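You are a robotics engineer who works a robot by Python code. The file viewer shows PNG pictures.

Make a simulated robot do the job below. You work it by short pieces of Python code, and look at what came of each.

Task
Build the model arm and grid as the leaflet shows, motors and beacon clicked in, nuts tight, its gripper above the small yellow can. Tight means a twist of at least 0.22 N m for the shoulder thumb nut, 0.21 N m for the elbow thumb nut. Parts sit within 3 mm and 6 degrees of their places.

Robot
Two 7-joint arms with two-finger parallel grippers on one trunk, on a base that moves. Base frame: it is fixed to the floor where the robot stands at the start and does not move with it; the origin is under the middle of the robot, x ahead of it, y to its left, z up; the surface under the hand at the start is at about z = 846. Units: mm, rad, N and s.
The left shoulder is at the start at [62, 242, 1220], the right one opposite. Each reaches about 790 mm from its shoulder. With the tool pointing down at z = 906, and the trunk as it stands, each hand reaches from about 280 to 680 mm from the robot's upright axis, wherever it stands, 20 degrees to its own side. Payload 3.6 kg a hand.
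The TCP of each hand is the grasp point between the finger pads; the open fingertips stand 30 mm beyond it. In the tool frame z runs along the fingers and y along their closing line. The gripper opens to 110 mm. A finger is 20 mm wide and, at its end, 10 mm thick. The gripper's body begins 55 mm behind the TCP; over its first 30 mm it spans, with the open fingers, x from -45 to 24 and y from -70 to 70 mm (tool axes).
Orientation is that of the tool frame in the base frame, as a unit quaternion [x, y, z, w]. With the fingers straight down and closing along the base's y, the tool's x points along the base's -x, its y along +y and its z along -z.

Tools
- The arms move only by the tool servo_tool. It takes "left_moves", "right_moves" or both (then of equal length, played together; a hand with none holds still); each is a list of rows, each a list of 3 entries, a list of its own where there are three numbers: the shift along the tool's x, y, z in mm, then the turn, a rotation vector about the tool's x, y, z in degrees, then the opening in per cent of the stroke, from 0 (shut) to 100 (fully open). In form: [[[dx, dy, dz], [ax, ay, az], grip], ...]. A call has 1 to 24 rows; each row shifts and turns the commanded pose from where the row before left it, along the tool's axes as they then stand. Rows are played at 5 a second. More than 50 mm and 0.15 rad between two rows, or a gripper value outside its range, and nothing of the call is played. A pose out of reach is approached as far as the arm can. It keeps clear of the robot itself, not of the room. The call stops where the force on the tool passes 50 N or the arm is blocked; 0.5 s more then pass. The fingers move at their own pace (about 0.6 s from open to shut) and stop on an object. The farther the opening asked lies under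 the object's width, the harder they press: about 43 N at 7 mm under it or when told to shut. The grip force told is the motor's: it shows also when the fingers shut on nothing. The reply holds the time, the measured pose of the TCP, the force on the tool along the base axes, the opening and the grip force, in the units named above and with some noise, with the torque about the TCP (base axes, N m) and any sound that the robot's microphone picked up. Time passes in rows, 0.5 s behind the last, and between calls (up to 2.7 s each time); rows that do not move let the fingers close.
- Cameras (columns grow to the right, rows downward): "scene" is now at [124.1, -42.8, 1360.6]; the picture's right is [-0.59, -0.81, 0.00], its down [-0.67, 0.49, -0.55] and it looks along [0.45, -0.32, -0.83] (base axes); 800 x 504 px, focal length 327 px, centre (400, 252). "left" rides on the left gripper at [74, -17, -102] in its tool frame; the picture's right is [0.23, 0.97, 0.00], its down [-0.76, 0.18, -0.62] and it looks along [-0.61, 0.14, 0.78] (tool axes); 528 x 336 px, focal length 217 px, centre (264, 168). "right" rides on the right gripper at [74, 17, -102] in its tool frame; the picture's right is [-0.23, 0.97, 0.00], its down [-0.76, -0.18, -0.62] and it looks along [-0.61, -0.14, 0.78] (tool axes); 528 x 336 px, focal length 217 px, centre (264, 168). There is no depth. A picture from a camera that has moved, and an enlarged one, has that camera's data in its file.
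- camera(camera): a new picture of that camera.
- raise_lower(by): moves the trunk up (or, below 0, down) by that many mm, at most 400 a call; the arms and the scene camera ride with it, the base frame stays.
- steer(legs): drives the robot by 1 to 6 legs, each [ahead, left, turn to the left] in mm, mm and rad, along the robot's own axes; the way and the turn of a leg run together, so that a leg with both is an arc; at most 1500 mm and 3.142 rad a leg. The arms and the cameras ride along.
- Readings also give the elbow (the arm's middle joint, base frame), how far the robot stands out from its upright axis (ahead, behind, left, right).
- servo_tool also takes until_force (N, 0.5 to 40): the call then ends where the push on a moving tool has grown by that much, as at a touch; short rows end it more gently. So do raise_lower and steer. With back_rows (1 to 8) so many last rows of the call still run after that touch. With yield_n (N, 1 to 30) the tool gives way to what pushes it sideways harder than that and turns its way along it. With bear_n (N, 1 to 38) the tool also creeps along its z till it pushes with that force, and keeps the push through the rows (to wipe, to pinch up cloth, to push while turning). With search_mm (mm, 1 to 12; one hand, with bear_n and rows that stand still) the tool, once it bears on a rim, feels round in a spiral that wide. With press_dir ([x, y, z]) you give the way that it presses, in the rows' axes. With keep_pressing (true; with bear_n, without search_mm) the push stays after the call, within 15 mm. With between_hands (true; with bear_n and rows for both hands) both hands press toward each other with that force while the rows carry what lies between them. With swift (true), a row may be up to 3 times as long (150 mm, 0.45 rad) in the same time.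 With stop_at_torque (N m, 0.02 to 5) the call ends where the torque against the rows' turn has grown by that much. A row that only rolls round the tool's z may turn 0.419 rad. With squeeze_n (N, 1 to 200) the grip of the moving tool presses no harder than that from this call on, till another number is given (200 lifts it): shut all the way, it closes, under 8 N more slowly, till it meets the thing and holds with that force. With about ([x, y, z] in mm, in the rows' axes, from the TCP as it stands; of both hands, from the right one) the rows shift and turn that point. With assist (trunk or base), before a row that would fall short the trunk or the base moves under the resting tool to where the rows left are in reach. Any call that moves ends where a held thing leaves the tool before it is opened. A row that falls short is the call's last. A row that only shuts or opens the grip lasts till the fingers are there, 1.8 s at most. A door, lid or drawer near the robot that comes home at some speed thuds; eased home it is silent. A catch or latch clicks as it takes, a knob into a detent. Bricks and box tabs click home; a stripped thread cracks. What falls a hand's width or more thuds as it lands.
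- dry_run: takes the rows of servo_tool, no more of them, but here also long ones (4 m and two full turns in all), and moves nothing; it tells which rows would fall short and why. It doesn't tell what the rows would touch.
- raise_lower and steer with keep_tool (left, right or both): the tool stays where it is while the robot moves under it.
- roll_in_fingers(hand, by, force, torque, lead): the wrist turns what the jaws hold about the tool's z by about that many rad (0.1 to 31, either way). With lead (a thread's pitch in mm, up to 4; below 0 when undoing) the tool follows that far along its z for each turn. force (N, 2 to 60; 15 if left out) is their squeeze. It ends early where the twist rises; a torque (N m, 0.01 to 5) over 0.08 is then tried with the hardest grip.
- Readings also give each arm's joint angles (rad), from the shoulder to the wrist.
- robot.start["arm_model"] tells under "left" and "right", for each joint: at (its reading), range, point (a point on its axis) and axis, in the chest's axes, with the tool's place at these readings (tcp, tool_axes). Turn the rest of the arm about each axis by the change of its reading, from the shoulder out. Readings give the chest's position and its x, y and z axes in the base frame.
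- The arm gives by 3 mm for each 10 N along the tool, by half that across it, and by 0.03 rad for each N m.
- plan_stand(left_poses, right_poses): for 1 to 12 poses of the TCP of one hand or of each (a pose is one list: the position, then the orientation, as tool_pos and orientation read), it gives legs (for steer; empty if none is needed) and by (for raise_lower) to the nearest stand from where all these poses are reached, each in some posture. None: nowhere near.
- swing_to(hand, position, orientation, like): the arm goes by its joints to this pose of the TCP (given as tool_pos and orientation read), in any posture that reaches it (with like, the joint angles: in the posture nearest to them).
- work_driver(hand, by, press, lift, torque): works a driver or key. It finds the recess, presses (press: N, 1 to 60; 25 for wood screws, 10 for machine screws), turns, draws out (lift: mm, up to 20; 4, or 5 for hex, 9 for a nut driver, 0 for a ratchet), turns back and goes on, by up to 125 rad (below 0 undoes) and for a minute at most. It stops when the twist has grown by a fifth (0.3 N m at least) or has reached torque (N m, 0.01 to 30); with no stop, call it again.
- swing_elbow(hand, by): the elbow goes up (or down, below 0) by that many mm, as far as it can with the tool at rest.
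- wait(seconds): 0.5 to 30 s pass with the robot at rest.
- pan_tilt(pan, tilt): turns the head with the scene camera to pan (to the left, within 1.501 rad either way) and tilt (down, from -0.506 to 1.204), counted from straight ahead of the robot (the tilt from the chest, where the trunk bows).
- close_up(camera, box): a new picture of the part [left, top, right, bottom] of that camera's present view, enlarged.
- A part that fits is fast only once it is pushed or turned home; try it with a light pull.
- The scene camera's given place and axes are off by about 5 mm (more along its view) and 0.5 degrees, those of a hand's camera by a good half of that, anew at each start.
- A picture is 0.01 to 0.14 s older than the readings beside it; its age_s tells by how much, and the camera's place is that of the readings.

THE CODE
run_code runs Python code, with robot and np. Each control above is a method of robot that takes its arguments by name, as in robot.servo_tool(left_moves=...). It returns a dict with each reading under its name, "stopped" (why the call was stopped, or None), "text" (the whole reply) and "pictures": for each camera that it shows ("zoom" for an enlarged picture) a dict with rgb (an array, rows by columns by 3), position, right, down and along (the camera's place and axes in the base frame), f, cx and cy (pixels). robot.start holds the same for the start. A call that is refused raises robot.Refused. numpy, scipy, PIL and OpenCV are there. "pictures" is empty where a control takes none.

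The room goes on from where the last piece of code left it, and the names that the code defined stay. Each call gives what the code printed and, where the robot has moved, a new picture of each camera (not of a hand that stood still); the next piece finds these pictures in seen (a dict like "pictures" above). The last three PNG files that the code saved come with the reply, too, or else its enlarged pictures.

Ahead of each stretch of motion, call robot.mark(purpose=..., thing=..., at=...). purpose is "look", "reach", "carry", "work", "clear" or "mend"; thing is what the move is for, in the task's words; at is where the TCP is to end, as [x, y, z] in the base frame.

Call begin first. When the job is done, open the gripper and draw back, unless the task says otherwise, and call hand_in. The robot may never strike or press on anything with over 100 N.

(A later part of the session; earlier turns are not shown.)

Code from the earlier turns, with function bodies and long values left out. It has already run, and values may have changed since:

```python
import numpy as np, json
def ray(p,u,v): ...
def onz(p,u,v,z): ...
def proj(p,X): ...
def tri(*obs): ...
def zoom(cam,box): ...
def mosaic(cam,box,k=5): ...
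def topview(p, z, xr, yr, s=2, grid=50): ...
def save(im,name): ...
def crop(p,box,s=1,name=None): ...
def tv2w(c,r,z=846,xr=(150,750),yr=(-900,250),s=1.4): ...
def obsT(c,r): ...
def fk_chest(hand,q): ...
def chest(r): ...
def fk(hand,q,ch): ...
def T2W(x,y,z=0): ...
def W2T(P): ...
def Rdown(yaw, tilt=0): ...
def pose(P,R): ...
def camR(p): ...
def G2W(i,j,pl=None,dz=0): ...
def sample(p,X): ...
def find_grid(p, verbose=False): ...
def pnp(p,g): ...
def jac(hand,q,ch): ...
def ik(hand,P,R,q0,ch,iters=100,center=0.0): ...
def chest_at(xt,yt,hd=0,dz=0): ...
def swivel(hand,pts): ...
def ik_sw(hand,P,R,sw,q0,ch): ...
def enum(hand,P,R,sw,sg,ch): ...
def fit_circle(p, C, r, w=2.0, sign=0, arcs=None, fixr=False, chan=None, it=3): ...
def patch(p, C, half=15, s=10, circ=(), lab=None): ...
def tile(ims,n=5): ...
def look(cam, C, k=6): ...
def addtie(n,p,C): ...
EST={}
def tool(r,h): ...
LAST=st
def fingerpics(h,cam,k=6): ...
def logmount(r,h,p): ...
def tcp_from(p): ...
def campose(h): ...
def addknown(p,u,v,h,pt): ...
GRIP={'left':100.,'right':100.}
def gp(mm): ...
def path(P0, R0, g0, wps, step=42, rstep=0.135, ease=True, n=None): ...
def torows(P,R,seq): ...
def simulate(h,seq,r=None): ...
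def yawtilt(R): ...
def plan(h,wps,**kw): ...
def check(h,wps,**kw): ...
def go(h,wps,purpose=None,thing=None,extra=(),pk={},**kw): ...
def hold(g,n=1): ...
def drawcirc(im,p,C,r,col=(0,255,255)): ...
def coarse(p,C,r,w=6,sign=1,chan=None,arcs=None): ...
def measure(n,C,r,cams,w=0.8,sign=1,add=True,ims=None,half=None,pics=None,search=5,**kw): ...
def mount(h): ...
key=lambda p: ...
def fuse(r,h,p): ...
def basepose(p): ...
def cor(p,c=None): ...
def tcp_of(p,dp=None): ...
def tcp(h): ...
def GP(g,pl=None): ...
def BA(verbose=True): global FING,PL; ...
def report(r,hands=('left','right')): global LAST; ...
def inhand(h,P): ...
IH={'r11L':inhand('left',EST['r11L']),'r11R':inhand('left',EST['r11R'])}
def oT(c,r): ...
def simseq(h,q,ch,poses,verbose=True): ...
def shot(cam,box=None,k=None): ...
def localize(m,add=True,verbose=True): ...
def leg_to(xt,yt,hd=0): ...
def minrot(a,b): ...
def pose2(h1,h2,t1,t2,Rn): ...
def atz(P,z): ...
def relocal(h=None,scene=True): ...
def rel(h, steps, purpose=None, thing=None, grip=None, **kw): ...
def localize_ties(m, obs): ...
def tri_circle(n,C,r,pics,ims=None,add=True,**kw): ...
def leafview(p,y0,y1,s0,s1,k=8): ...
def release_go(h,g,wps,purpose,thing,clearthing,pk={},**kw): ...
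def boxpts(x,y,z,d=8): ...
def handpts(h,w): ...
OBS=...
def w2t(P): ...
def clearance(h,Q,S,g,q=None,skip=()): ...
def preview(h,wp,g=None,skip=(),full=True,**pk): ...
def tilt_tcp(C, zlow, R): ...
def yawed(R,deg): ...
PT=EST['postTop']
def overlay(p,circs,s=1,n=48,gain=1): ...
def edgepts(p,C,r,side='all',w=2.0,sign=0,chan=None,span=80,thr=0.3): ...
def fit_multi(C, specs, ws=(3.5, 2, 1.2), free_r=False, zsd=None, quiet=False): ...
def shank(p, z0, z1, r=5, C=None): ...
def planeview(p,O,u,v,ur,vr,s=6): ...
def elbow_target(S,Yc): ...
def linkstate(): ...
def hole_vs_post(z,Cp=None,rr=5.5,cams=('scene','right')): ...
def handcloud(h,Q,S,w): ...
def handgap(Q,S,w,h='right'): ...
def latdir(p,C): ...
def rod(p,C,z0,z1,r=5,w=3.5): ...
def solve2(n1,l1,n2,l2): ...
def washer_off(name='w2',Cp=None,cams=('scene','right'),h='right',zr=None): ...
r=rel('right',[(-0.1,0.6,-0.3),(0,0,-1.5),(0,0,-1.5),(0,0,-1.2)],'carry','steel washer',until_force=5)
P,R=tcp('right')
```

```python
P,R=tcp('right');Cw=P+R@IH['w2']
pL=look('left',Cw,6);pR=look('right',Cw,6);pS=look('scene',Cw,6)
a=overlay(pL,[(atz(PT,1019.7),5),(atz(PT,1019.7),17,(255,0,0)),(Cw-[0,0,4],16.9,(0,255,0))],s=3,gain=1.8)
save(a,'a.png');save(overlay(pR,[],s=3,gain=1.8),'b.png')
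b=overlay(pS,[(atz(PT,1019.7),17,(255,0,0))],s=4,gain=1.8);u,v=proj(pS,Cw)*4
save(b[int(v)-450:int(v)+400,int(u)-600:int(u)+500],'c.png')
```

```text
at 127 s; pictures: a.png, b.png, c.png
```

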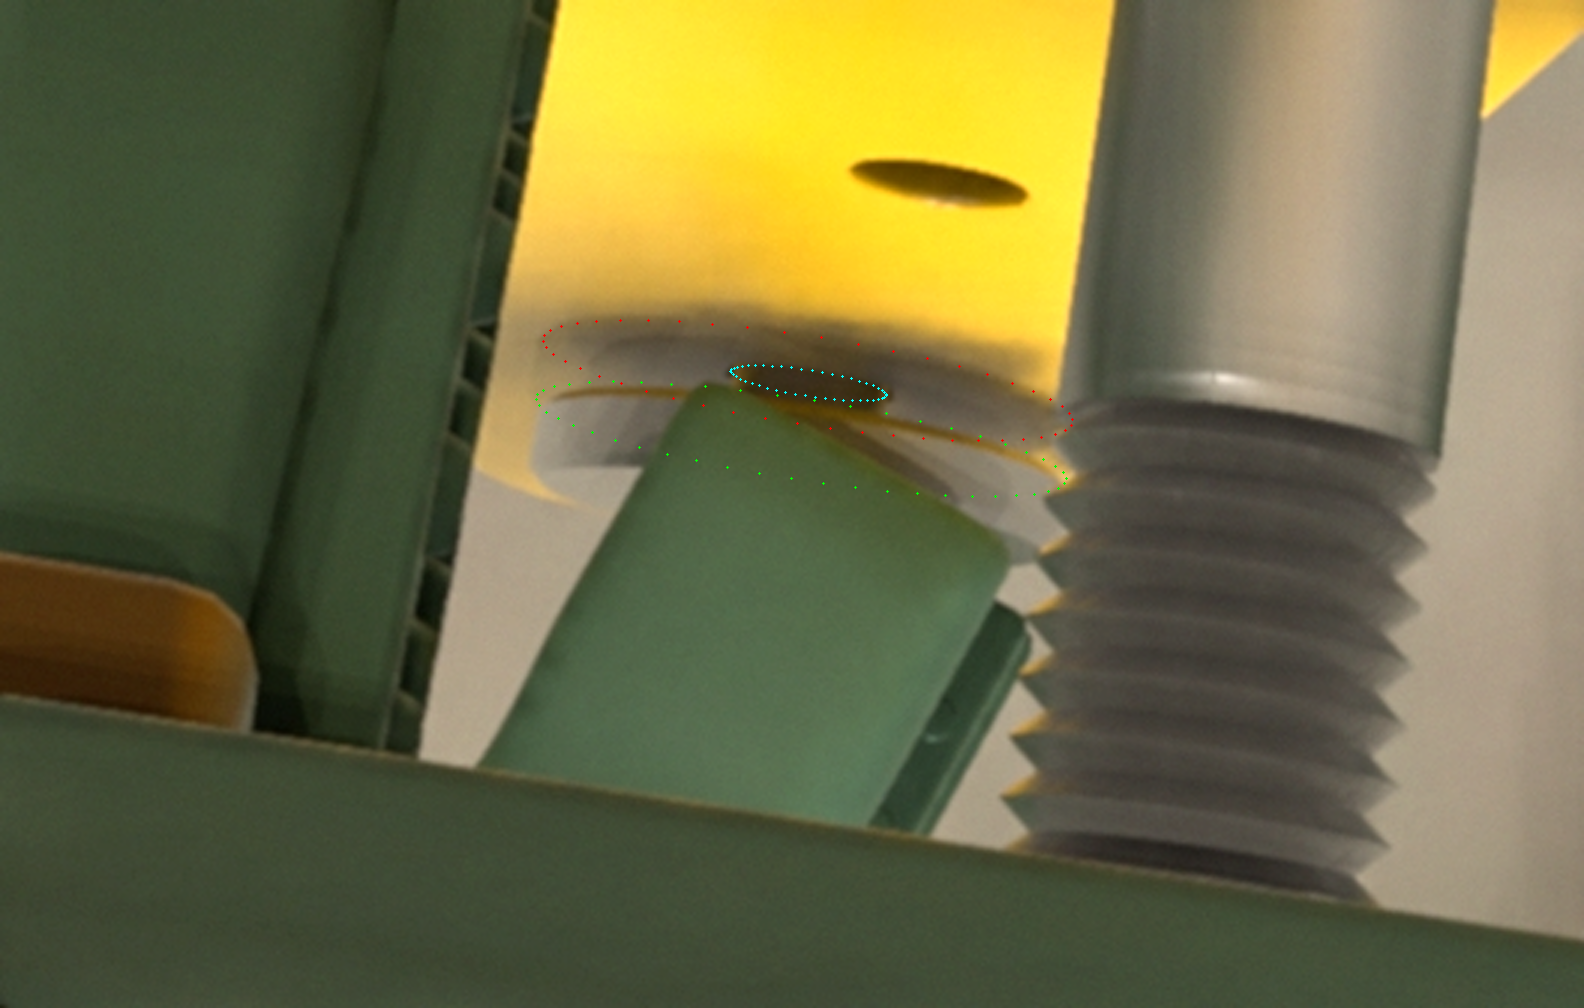

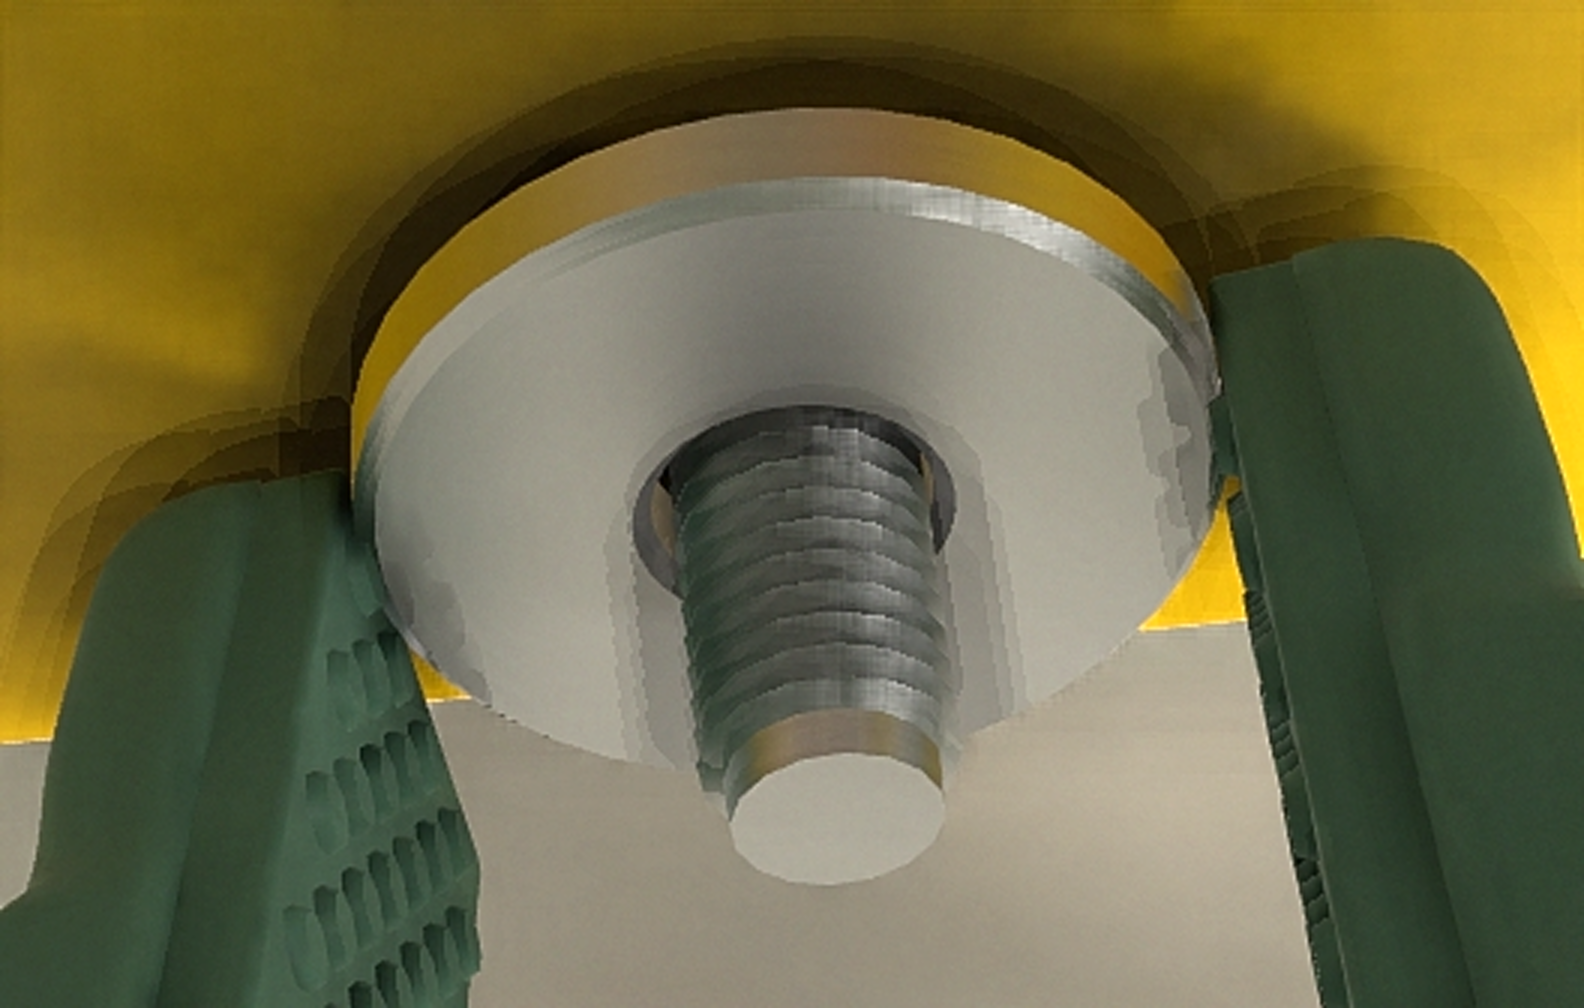

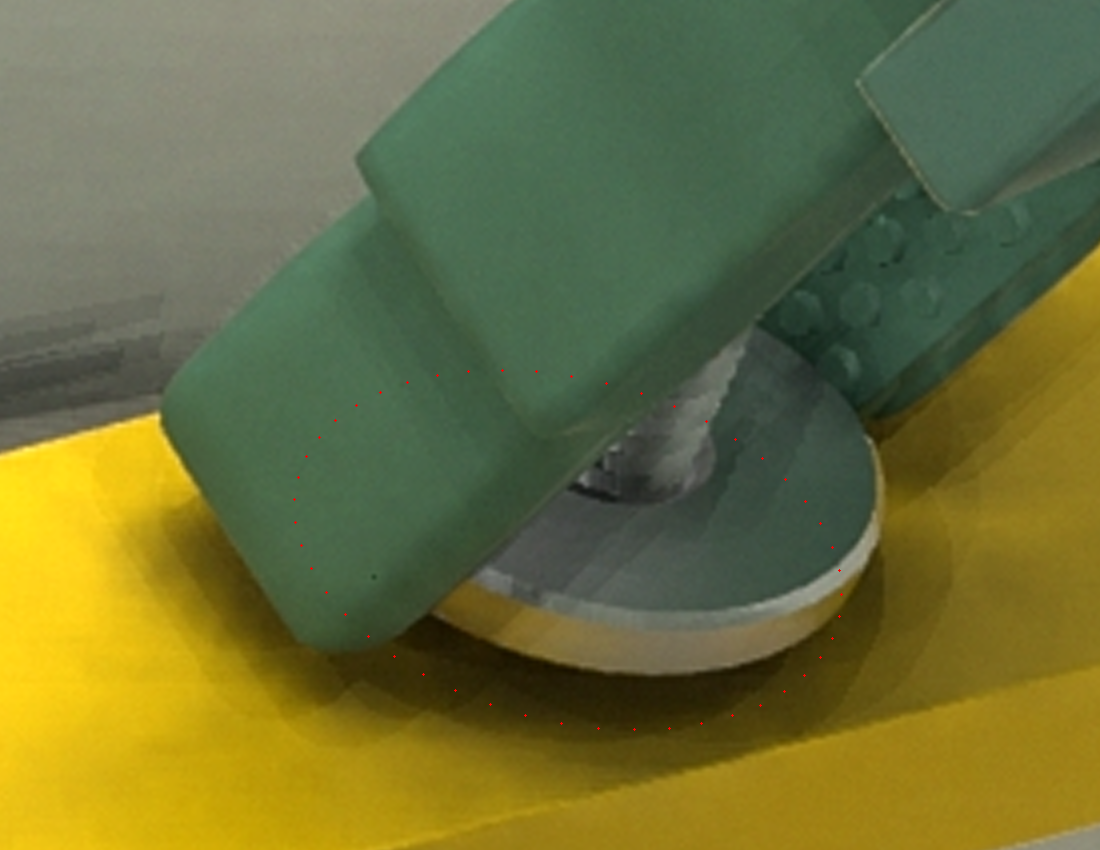

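```python
def seat(h,thing,bear=6,search=1.5,depth=4,n=2,purpose='work',**kw):
    P,R=tcp(h);d=R.T@np.array([0,0,-1.])
    robot.mark(purpose=purpose,thing=thing,at=[float(v) for v in P-[0,0,depth]])
    a=dict(bear_n=bear,press_dir=[float(v) for v in d]);a.update(kw)
    if search: a['search_mm']=search
    r=robot.servo_tool(**{h+'_moves':hold(GRIP[h],n)},**a);report(r,(h,));print('   moved',W2T(tcp(h)[0]-P));return r
r=seat('right','steel washer',6,1.5)
P,R=tcp('right');print(W2T(P+R@IH['w2']),r['left_force'])
pL=look('left',P+R@IH['w2'],6);save(overlay(pL,[(atz(PT,1019.7),17,(255,0,0))],s=2,gain=1.8),'a.png')
```

```text
right_mean force : [-0.86, 0.0, 5.25]
   the right tool went since the first touch : [-0.4, -0.9, 0.3]
right T [ 583.95 -510.25 1052.95] read-fk [ 0.85  0.03 -1.84] ytr (15.98, 20.86, 0.5) F [-4.7, 3.8, -0.9] M [0.14, 0.11, 0.03] w 32.2 43.3
   q [ 1.87  1.28 -1.74  2.09  1.85 -1.46  0.98] elbow [ 297. -717. 1238.] sw 88
t 144.1 out [510.0, 313.0, 298.0, 601.0] chest z 1222.9
   moved [-0.24 -0.36 -2.29]
[ 588.43 -508.8  1025.32] [-0.2, -3.2, -1.0]
at 144 s; pictures: scene, right, a.png
```

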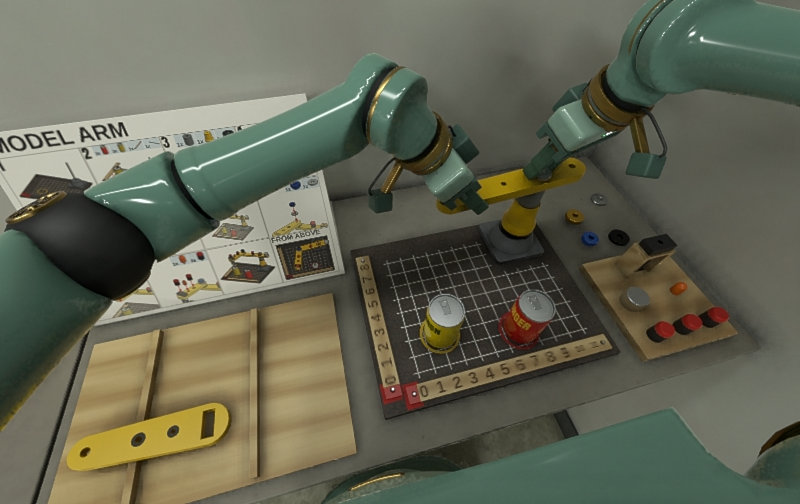

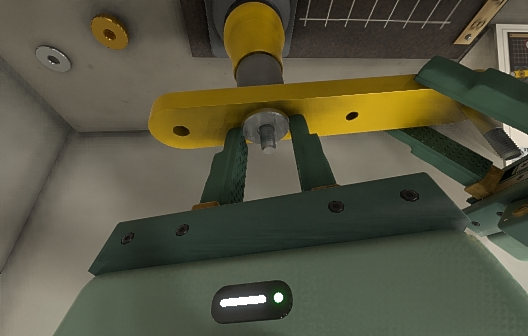

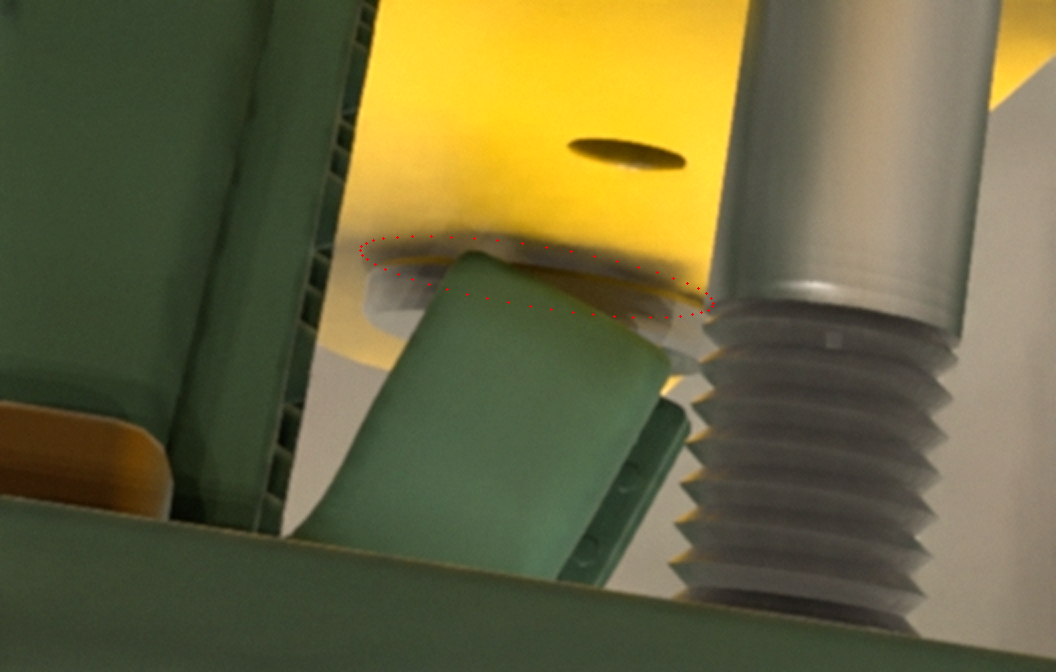

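```python
relocal('right')
print([ (j['range']) for j in robot.start['arm_model']['right']['joints']] if 'joints' in robot.start['arm_model']['right'] else robot.start['arm_model']['right'])
Cn=T2W(615.8,-669.0,853.6)
pR=look('right',Cn,6);pS=look('scene',Cn,6)
save(tile([overlay(pR,[(Cn,17.5)],s=1.5,gain=1.6),overlay(pS,[(Cn,17.5)],s=1,gain=1.6)],2),'a.png')
a=overlay(pR,[],s=4,gain=1.8);u,v=proj(pR,Cn)*4;save(a[max(int(v)-500,0):int(v)+500,max(int(u)-600,0):int(u)+600],'b.png')
a=overlay(pS,[],s=6,gain=1.8);u,v=proj(pS,Cn)*6;save(a[int(v)-400:int(v)+400,int(u)-500:int(u)+500],'c.png')
```

```text
scene 70 pts; dp [ 0.54 -0.47  0.3 ] [-0.03 -0.02  0.01] rms 0.24
right 8 pts; dp [-0.32 -0.65 -0.87] [ 0.16  0.08 -0.17] rms 0.37
{'at': [0.34819, 2.43351, 0.09913, 2.38272, 2.8599, -1.45403, 1.00514], 'range': [[-1.15192, 2.96706], [-0.40143, 2.56563], [-2.56563, 2.56563], [0.03491, 2.51327], [-2.86234, 2.86234], [-2.86234, 2.86234], [-3.00197, 3.00197]], 'point': [[19.5, -173.5, 0.2], [19.5, -241.5, 0.3], [-4.8, -302.4, 67.1], [-34.8, -442.2, 234.7], [54.6, -405.4, 235.1], [214.5, -302.9, 187.6], [221.0, -302.8, 133.0]], 'axis': [[0.0, -1.0, 0.0002], [-0.9399, 0.0, -0.3415], [-0.2594, -0.6503, 0.714], [-0.314, 0.756, 0.5744], [0.8167, 0.5236, -0.2426], [0.7862, -0.4615, -0.4109], [0.1177, 0.0009, -0.9931]], 'slides': [False, False, False, False, False, False, False], 'tcp': [236.9, -302.7, -1.0], 'tool_axes': [[-0.993, -0.0029, -0.1177], [-0.0029, 1.0, 0.0006], [0.1177, 0.0009, -0.9931]]}
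at 144 s; pictures: a.png, b.png, c.png
```

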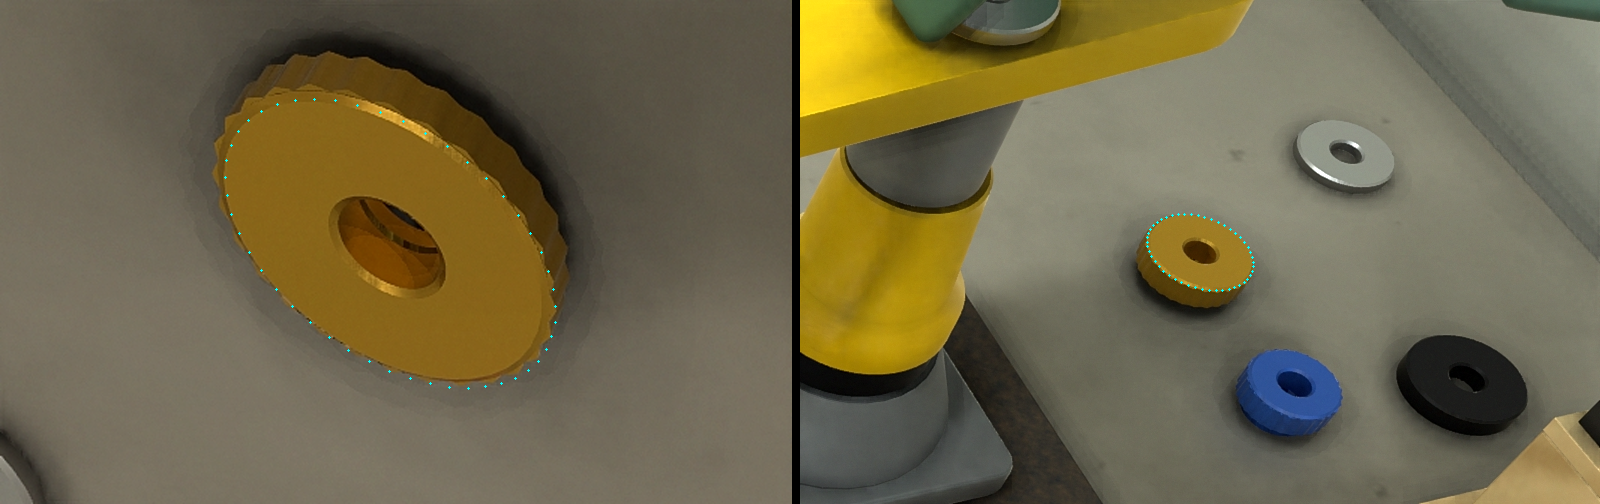

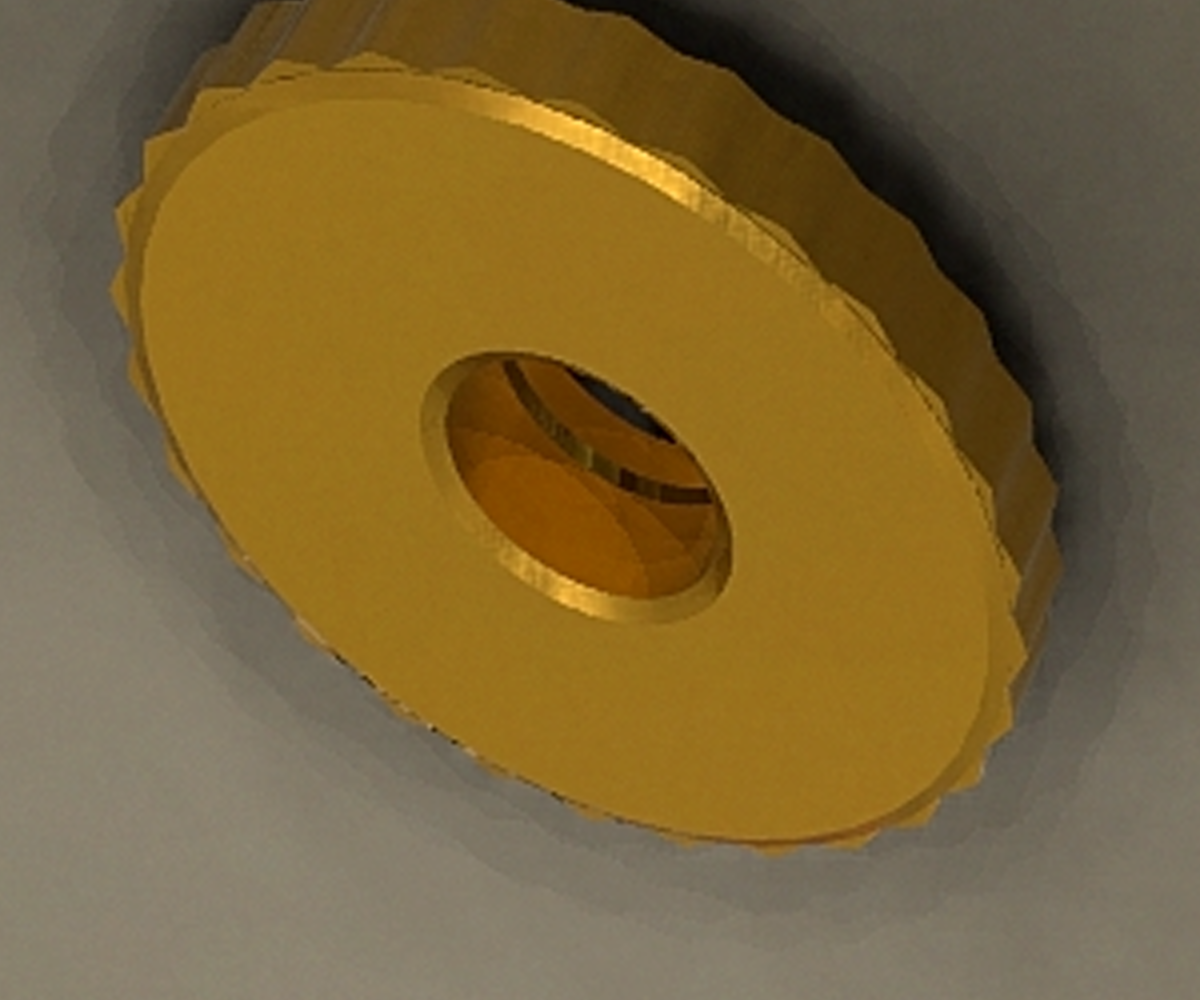

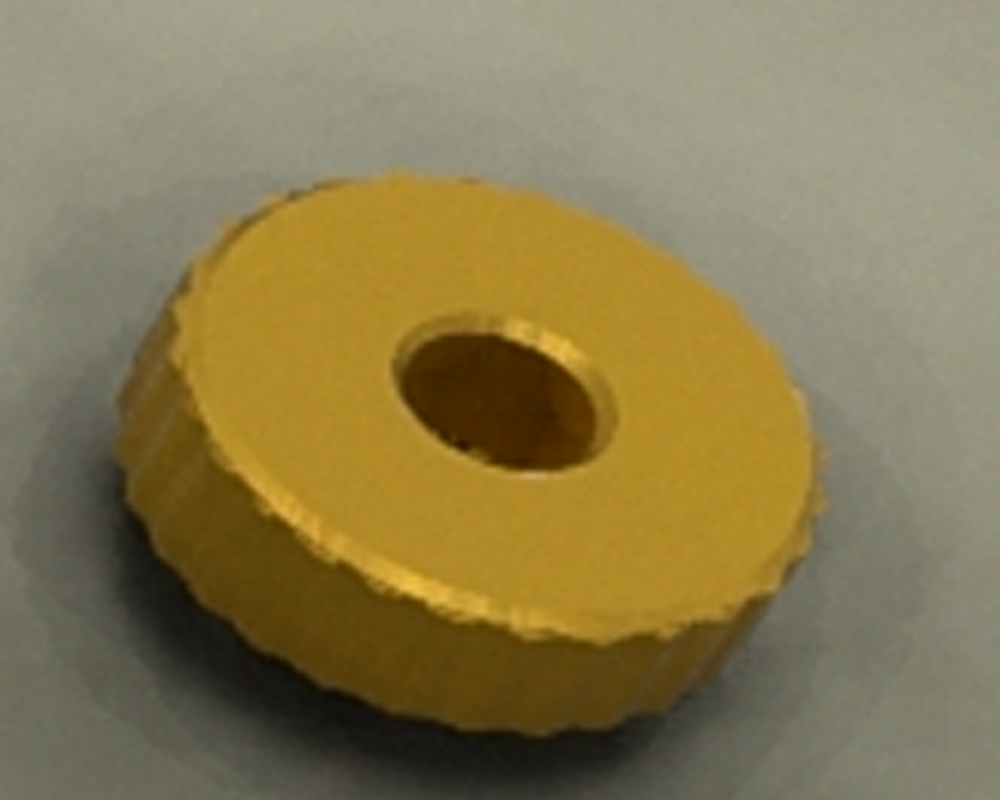

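```python
ims=[]
Cn,rn=tri_circle('gold',Cn,5.95,[pS,pR],ims=ims,add=False,sign=0,search=0,w=0.8)
save(tile(ims),'t.png')
for k,v in OBS.items(): print(k,v if not isinstance(v,np.ndarray) else v.shape)
```

```text
gold [ 615.41 -669.22  853.35] r [5.32 5.54] res [0.45 0.45]
post (588.6, -509.3, 5, 1043)
dome (588.6, -509.3, 38, 893.5)
ycan (441, -319, 26.5, 939.2)
rcan (417, -446, 26.5, 939.2)
cone (588.6, -509.3, 21, 963.7)
spacer (588.6, -509.3, 19, 1003.6)
gold (616, -669, 18, 853.6)
blue (557, -668, 15, 853.6)
bw1 (549, -731, 19, 848)
w1 (653.4, -757, 17, 844)
w2 (717.3, -754, 17, 844)
stand (475, -700, 30, 936)
cw (414, -651, 19, 879)
m1 (354, -654, 12, 886)
m2 (354, -700, 12, 886)
m3 (354, -747, 12, 886)
beacon (406, -720, 8, 890)
stud (503.7, 116.4, 5, 919)
bwBig (588.6, -509.3, 28, 904.3)
coneF (588.6, -509.3, 29, 918)
at 144 s; pictures: t.png
```

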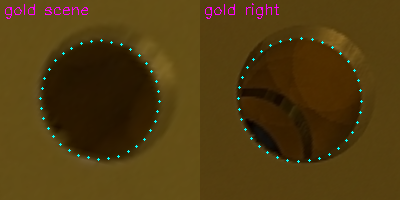

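```python
def clearance(h,Q,S,g,q=None,skip=()):
    parts=[(w2t(Q+p@S.T),r_,n) for p,r_,n in handpts(h,g*1.1)]
    if q is not None:
        pts=fk(h,q,chest(LAST))[2];t=np.linspace(0,1,8)[:,None]
        parts+=[(w2t(pts[5][None]),60,'wristjoint'),(w2t(pts[5]+(pts[3]-pts[5])*t),50,'forearm'),(w2t(pts[3][None]),77,'elbow')]
    best=[]
    for X,r_,n in parts:
        for on,o in OBS.items():
            if on in skip or (on,n) in skip or on.rstrip('0123456789') in skip: continue
            cx,cy,cr,zt=o[:4];zb=o[4] if len(o)>4 else 0
            dr=np.hypot(X[:,0]-cx,X[:,1]-cy)-cr;dz=np.maximum(X[:,2]-zt,zb-X[:,2])
            d=np.where((dr>0)&(dz>0),np.hypot(dr,dz),np.maximum(dr,dz)).min()-r_;best.append((d,n,on))
        best+=[((X[:,1]+833).min()-r_,n,'right wall'),((798-X[:,0]).min()-r_,n,'back wall')]
        if n!='finger': best.append(((X[:,2]-852).min()-r_,n,'plate'))
        m=X[:,1]>-184-r_
        if m.any(): best.append(((-(X[m,0]-588)*0.854+(X[m,2]-846)*0.52).min()-r_,n,'leaflet'))
    return min(best)
OBS.pop('w2');OBS['stud']=(575.5,-359.7,5,1065.5,1003)
uL=np.array([np.cos(np.radians(95)),np.sin(np.radians(95))])
for i,s in enumerate(np.linspace(-60,150,15)): OBS['link%d'%i]=(588.6+s*uL[0],-509.3+s*uL[1],20,1019.7,1003.6)
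for p,r_,n in handpts('right',40): print(n,r_,p.min(0),p.max(0))
Cn=T2W(615.6,-669.2,853.6);EST['gold']=Cn
P,R=tcp('right')
Rn=Rdown(0,0)
wp=[(P+[0,0,42],None,gp(44),25),(T2W(606,-655,1085),Rdown(4,5),gp(50),50),(atz(Cn,990),Rn,gp(54),30),(atz(Cn,905),Rn,gp(54))]
preview('right',wp,g=gp(44))
for y in range(-120,151,30):
    Q,S=atz(PT,1070),Rdown(y,0);print(y,round(handgap(Q,S,44)))
```

```text
finger 0 [-10. -30.   5.] [ 10. -20.  30.]
finger 0 [-10. -35. -55.] [ 10. -20.   5.]
finger 0 [-10.  20.   5.] [10. 30. 30.]
finger 0 [-10.  20. -55.] [10. 35.  5.]
body 0 [-45. -70. -85.] [ 24.  70. -55.]
shell 0 [ -45.  -60. -125.] [ 24.  60. -85.]
camera 25 [  79.   18. -109.] [  79.   18. -109.]
stalk 15 [  50.   12. -125.] [  50.   12. -125.]
wrist 45 [   0.    0. -160.] [   0.    0. -140.]
[ 583. -510. 1075.] [ 1.92  1.28 -1.72  2.08  1.93 -1.52  0.99] 0.0 [ 297. -716. 1243.] 16 ('finger', 'post')
[ 587. -539. 1093.] [ 1.97  1.29 -1.72  1.99  2.05 -1.64  0.96] 0.0 [ 294. -717. 1248.] 19 ('finger', 'post')
[ 594. -579. 1090.] [ 1.97  1.29 -1.74  1.86  2.13 -1.72  0.91] 0.0 [ 293. -717. 1248.] 35 ('finger', 'post')
[ 600. -618. 1087.] [ 1.97  1.27 -1.75  1.7   2.19 -1.81  0.87] 0.0 [ 298. -715. 1249.] 36 ('finger', 'link0')
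[ 607. -651. 1067.] [ 1.94  1.23 -1.78  1.55  2.22 -1.84  0.83] 0.0 [ 309. -711. 1247.] 32 ('finger', 'link0')
[ 612. -663. 1029.] [ 1.86  1.2  -1.81  1.47  2.18 -1.76  0.77] 0.0 [ 319. -707. 1237.] 34 ('finger', 'link0')
[ 615. -668.  989.] [ 1.77  1.16 -1.83  1.39  2.14 -1.68  0.73] 0.0 [ 331. -701. 1226.] 26 ('body', 'link0')
[ 616. -669.  949.] [ 1.68  1.14 -1.84  1.36  2.09 -1.56  0.67] 0.0 [ 337. -698. 1213.] 10 ('body', 'link0')
[ 616. -669.  919.] [ 1.62  1.12 -1.84  1.32  2.05 -1.47  0.62] 0.0 [ 342. -694. 1202.] 10 ('body', 'link0')
[ 616. -669.  905.] [ 1.59  1.1  -1.85  1.3   2.03 -1.43  0.6 ] 0.0 [ 345. -692. 1196.] 17 ('body', 'link0')
10 every row is in reach
-120 69
-90 61
-60 60
-30 59
0 58
30 49
60 54
90 78
120 60
150 49
at 144 s; pictures: scene
```

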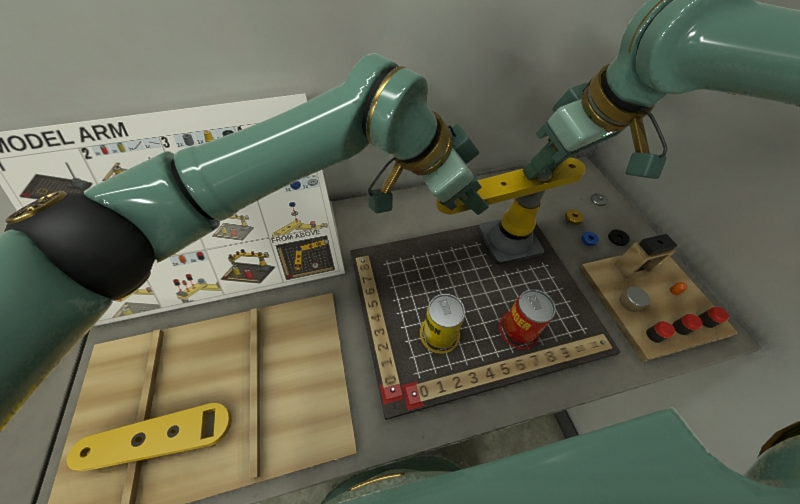

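```python
Rn=Rdown(90,0)
wp=[(P+[0,0,42],None,gp(44),25),(T2W(606,-660,1088),Rdown(62,4),gp(48),50),(atz(Cn,990),Rn,gp(50),30),(atz(Cn,900),Rn,gp(50))]
preview('right',wp,g=gp(44))
seq=path(P,R,gp(44),wp);print([round(handgap(Q,S,44)) for Q,S,g in seq])
```

```text
[ 583. -510. 1075.] [ 1.92  1.28 -1.72  2.08  1.93 -1.52  0.99] 0.0 [ 297. -716. 1243.] 16 ('finger', 'post')
[ 585. -525. 1093.] [ 1.95  1.29 -1.7   2.03  2.03 -1.59  0.86] 0.0 [ 294. -717. 1247.] 19 ('finger', 'post')
[ 588. -546. 1093.] [ 1.95  1.29 -1.7   1.94  2.11 -1.64  0.67] 0.0 [ 292. -718. 1246.] 21 ('finger', 'post')
[ 592. -569. 1092.] [ 1.94  1.29 -1.69  1.85  2.18 -1.7   0.48] 0.0 [ 292. -718. 1246.] 29 ('finger', 'post')
[ 595. -592. 1091.] [ 1.93  1.28 -1.69  1.76  2.23 -1.77  0.3 ] 0.0 [ 295. -717. 1246.] 39 ('elbow', 'right wall')
[ 599. -614. 1090.] [ 1.93  1.27 -1.69  1.66  2.28 -1.84  0.13] 0.0 [ 300. -715. 1246.] 40 ('finger', 'link0')
[ 602. -634. 1086.] [ 1.91  1.25 -1.69  1.57  2.31 -1.9  -0.03] 0.0 [ 306. -712. 1246.] 40 ('finger', 'link0')
[ 605. -649. 1076.] [ 1.89  1.22 -1.69  1.49  2.32 -1.94 -0.18] 0.0 [ 314. -709. 1244.] 44 ('finger', 'link0')
[ 608. -660. 1060.] [ 1.84  1.21 -1.68  1.45  2.28 -1.92 -0.35] 0.0 [ 318. -708. 1238.] 48 ('elbow', 'right wall')
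[ 611. -665. 1037.] [ 1.78  1.2  -1.67  1.43  2.23 -1.87 -0.52] 0.0 [ 321. -706. 1230.] 50 ('elbow', 'right wall')
[ 613. -667. 1012.] [ 1.71  1.19 -1.66  1.41  2.17 -1.8  -0.68] 0.0 [ 326. -704. 1221.] 52 ('elbow', 'right wall')
[ 615. -669.  984.] [ 1.65  1.17 -1.66  1.39  2.11 -1.73 -0.82] 0.0 [ 330. -702. 1212.] 40 ('body', 'link0')
[ 616. -669.  944.] [ 1.56  1.15 -1.67  1.35  2.05 -1.61 -0.89] 0.0 [ 335. -698. 1198.] 35 ('body', 'link0')
[ 616. -669.  914.] [ 1.5   1.12 -1.68  1.32  2.   -1.52 -0.93] 0.0 [ 340. -695. 1187.] 31 ('finger', 'gold')
[ 616. -669.  900.] [ 1.47  1.11 -1.68  1.29  1.99 -1.48 -0.95] 0.0 [ 342. -692. 1182.] 18 ('finger', 'gold')
15 every row is in reach
[66, 88, 103, 121, 140, 161, 180, 195, 208, 210, 210, 213, 211, 212, 211]
at 144 s; pictures: scene
```

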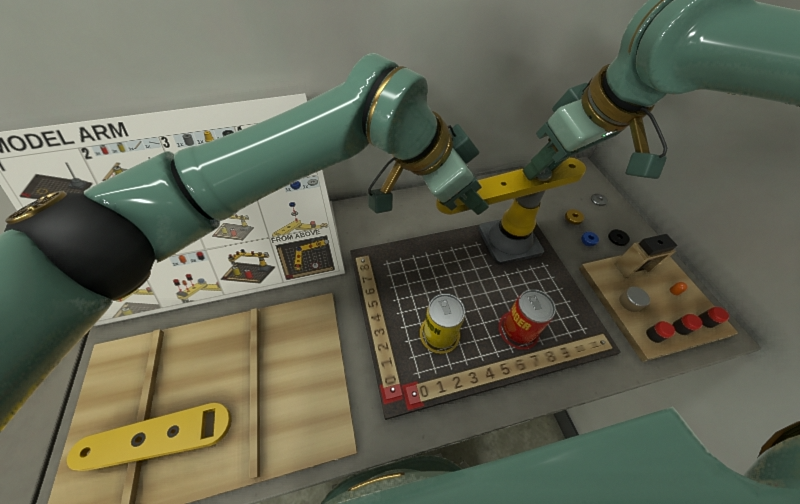

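```python
r=release_go('right',gp(44),wp,'reach','gold thumb nut','steel washer')
print(r['left_force'])
```

```text
right T [ 618.84 -673.95  901.15] read-fk [-0.2  -0.27 -0.54] ytr (89.72, -0.52, -0.22) F [0.6, 0.7, -0.2] M [0.0, -0.01, 0.02] w 49.6 0.0
   q [ 1.46  1.11 -1.67  1.28  1.98 -1.49 -0.95] elbow [ 343. -694. 1180.] sw 79
t 147.7 out [556.0, 313.0, 298.0, 587.0] chest z 1222.9
   off aim [ 3.24 -4.75  1.15] [-0.55 -0.14 -0.28]
[0.3, -1.9, -1.3]
at 148 s; pictures: scene, right
```

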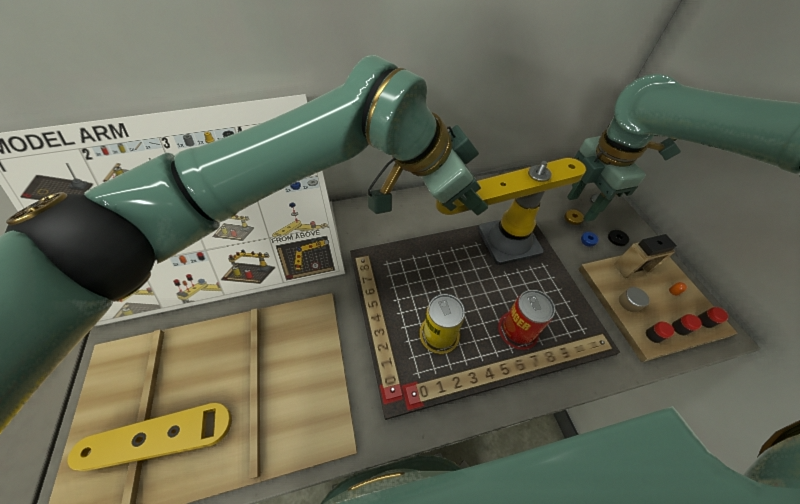

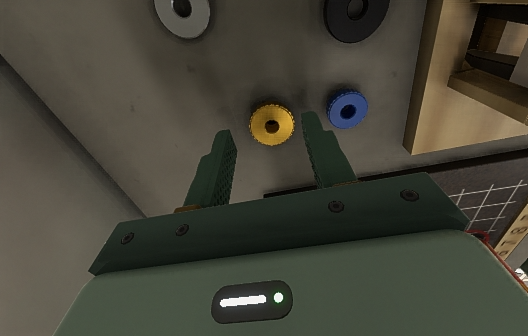

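```python
relocal()
ims=[]
pR=look('right',Cn,5);pS=look('scene',Cn,6)
f=fit_circle(pR,coarse(pR,atz(Cn,853.0),5.3,4,1,None,None),5.3,0.6,sign=1);print('gold by hand cam',W2T(f[0]),f[1:],'in hand',inhand('right',f[0]))
ims.append(patch(pR,f[0],22,10,[(f[0],f[1]),(f[0],18)],'gold R'))
f2=fit_circle(pS,coarse(pS,atz(Cn,853.0),5.3,4,1,None,None),5.3,0.6,sign=1);print('gold scene',W2T(f2[0]),f2[1:])
print('tri',W2T(tri((pR,*proj(pR,f[0])),(pS,*proj(pS,f2[0])))[0]))
for n,C,rr in (('blue',T2W(556.8,-667.8,853),5.3),('bw1',T2W(549,-731,847.6),5.6),('w1',T2W(653.6,-757,843.5),5.6)):
    p=look('right',C,5);ims.append(patch(p,C,22,10,[(C,rr)],n))
save(tile(ims,4),'t.png')
Cw=atz(PT,1023.7);p=look('scene',Cw,6);a=overlay(p,[(Cw,16.22)],s=3,gain=1.6);u,v=proj(p,Cw)*3
pL=look('left',Cw,6)
save(tile([a[int(v)-336:int(v)+336,int(u)-400:int(u)+400],overlay(pL,[(atz(PT,1019.7),17,(255,0,0))],s=2,gain=1.6)],2),'a.png')
```

```text
scene 69 pts; dp [ 0.45 -0.14 -0.14] [-0.02 -0.03  0.01] rms 0.24
gold by hand cam [ 616.15 -669.73  853.  ] (np.float64(5.388864079424865), 0.06213597455544484) in hand [-4.64  2.9  48.1 ]
gold scene [ 616.16 -669.42  853.  ] (np.float64(5.350103040779952), 0.05501443976659992)
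tri [ 616.22 -669.6   852.81]
at 148 s; pictures: t.png
```

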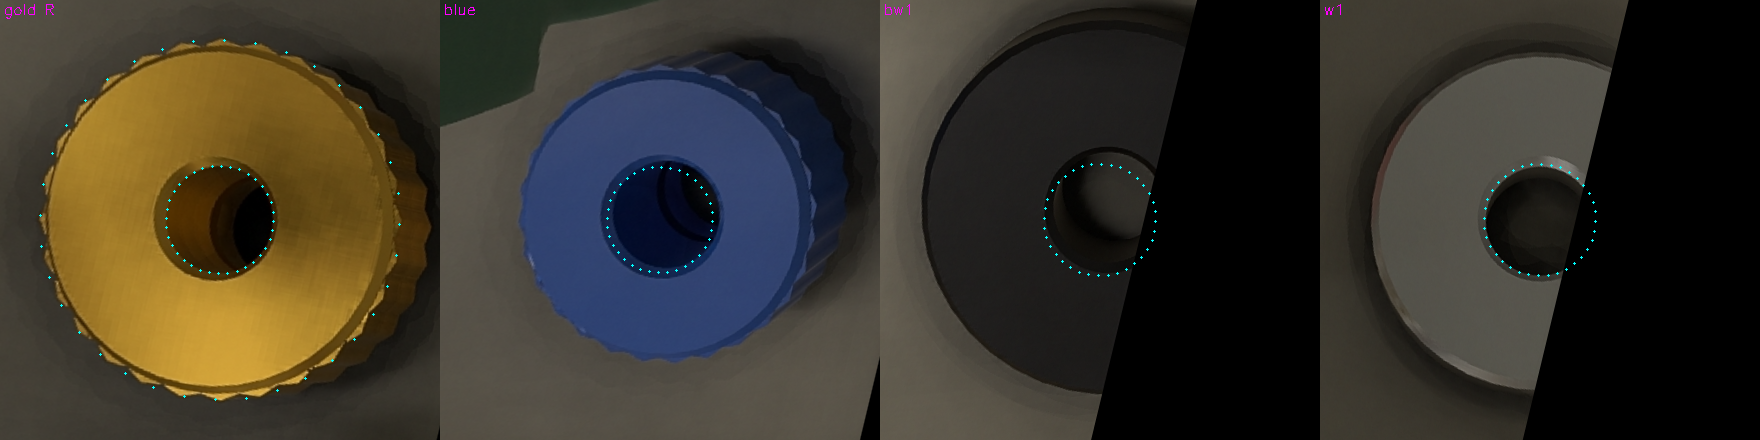

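```python
Cn=T2W(616.2,-669.6,853.5);EST['gold']=Cn;EST['blue']=T2W(556.8,-668.0,853.5);EST['bw1']=T2W(549.8,-731.8,847.5);EST['w1']=T2W(653.3,-757.0,843.5)
r=go('right',[(atz(Cn,884),Rn,gp(48),8),(atz(Cn,872.5),Rn,gp(46))],'reach','gold thumb nut',pk=dict(n=4))
pR=look('right',Cn,5)
f=fit_circle(pR,coarse(pR,atz(Cn,853.0),5.3,4,1,None,None),5.3,0.6,sign=1);print('gold by hand cam',W2T(f[0]),f[1:],'in hand',inhand('right',f[0]))
Cw=atz(PT,1023.7);p=look('scene',Cw,6);a=overlay(p,[(Cw,16.22)],s=2,gain=1.6)
pL=look('left',Cw,6)
save(tile([a[200:850,400:1200],overlay(pL,[(atz(PT,1019.7),17,(255,0,0))],s=2,gain=1.6)],2),'a2.png')
save(patch(pR,f[0],30,10,[(f[0],f[1]),(f[0],18)],'gold R'),'t.png')
```

```text
right T [ 617.43 -667.73  872.1 ] read-fk [ 0.01 -0.12  0.49] ytr (90.1, -0.02, 0.05) F [-0.3, 0.0, -0.2] M [0.01, 0.02, -0.01] w 46.3 0.0
   q [ 1.4   1.07 -1.66  1.25  1.95 -1.42 -0.99] elbow [ 349. -685. 1170.] sw 78
t 148.8 out [554.0, 313.0, 298.0, 583.0] chest z 1223.0
   off aim [ 1.23  1.87 -0.4 ] [-0.01  0.05  0.1 ]
gold by hand cam [ 616.73 -667.9   853.  ] (np.float64(5.404687338734469), 0.0031905031755017355) in hand [ 0.17  0.68 19.1 ]
at 149 s; pictures: scene, right, t.png
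```

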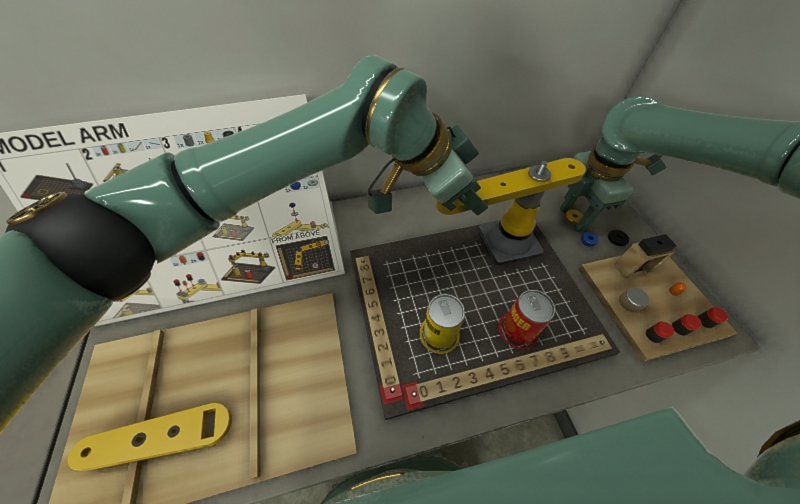

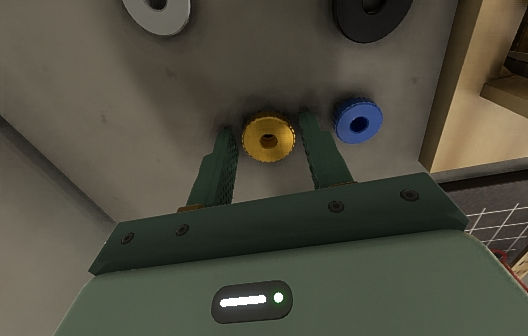

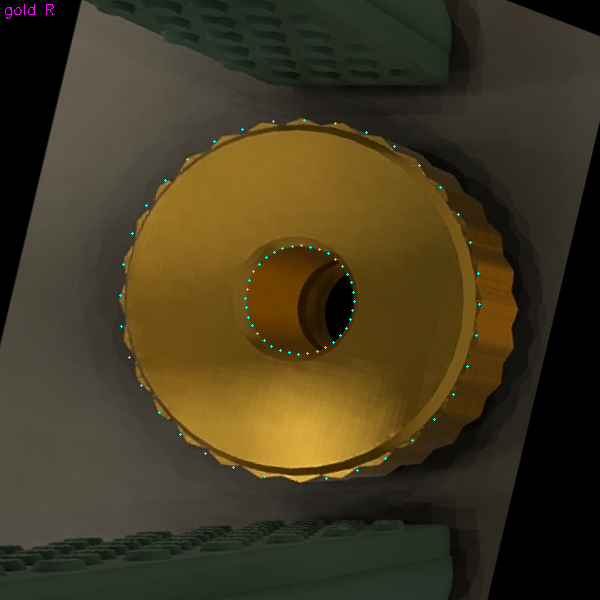

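```python
def grasp(h,thing,g=0,**kw):
    P,R=tcp(h);robot.mark(purpose='reach',thing=thing,at=[float(v) for v in P])
    r=robot.servo_tool(**{h+'_moves':hold(g)},**kw);GRIP[h]=g;report(r,(h,));return r
r=grasp('right','gold thumb nut')
pR=look('right',Cn,5)
f=fit_circle(pR,coarse(pR,atz(Cn,853.0),5.3,4,1,None,None),5.3,0.6,sign=1);IH['gold']=inhand('right',f[0]);print('gold by hand cam',W2T(f[0]),f[1:],'in hand',IH['gold'])
save(patch(pR,f[0],30,10,[(f[0],f[1]),(f[0],18)],'gold R'),'t.png')
P,R=tcp('right');Rp=Rdown(100,0)
wp=[(atz(P,1000),Rdown(92,0),0,40),(T2W(610,-650,1098),Rdown(96,0),0,60),(atz(PT,1104),Rp,0,14),(atz(PT,1088),Rp,0)]
preview('right',wp,g=gp(36),skip=('gold',))
```

```text
right_mean force : [-0.11, 0.45, -0.18]
right T [ 617.45 -668.09  872.49] read-fk [-0.12 -0.22 -0.31] ytr (90.1, 0.08, 0.12) F [0.5, -0.7, 0.3] M [0.0, 0.0, -0.03] w 33.7 43.5
   q [ 1.4   1.07 -1.66  1.24  1.96 -1.42 -0.99] elbow [ 349. -685. 1170.] sw 78
t 149.4 out [555.0, 313.0, 298.0, 584.0] chest z 1223.1
gold by hand cam [ 617.6  -668.12  853.  ] (np.float64(5.435668870562534), 0.04626002392988182) in hand [ 0.06 -0.19 19.49]
[ 617. -668.  893.] [ 1.44  1.1  -1.66  1.28  1.98 -1.48 -0.96] 0.0 [ 345. -691. 1177.] 23 ('finger', 'blue')
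[ 617. -668.  931.] [ 1.51  1.13 -1.65  1.34  2.02 -1.58 -0.91] 0.0 [ 338. -697. 1191.] 34 ('body', 'link0')
[ 617. -668.  969.] [ 1.59  1.16 -1.64  1.38  2.08 -1.7  -0.86] 0.0 [ 333. -701. 1204.] 35 ('body', 'link0')
[ 616. -666. 1007.] [ 1.67  1.17 -1.63  1.41  2.14 -1.81 -0.81] 0.0 [ 330. -703. 1217.] 53 ('elbow', 'right wall')
[ 614. -660. 1045.] [ 1.75  1.18 -1.62  1.44  2.22 -1.93 -0.75] 0.0 [ 328. -704. 1229.] 52 ('elbow', 'right wall')
[ 610. -645. 1079.] [ 1.83  1.18 -1.62  1.48  2.3  -2.05 -0.68] 0.0 [ 328. -704. 1241.] 52 ('elbow', 'right wall')
[ 605. -613. 1097.] [ 1.88  1.16 -1.63  1.57  2.36 -2.1  -0.57] 0.0 [ 331. -701. 1249.] 50 ('finger', 'link0')
[ 599. -576. 1101.] [ 1.9   1.13 -1.64  1.66  2.39 -2.09 -0.47] 0.0 [ 338. -697. 1253.] 51 ('finger', 'link0')
[ 593. -539. 1103.] [ 1.92  1.09 -1.65  1.74  2.4  -2.07 -0.38] 0.0 [ 349. -690. 1258.] 33 ('finger', 'post')
[ 589. -511. 1101.] [ 1.92  1.05 -1.65  1.79  2.4  -2.05 -0.32] 0.0 [ 358. -683. 1260.] 28 ('finger', 'post')
[ 589. -509. 1088.] [ 1.89  1.05 -1.65  1.81  2.36 -2.01 -0.33] 0.0 [ 359. -684. 1254.] 15 ('finger', 'post')
11 every row is in reach
at 149 s; pictures: scene, right, t.png
```

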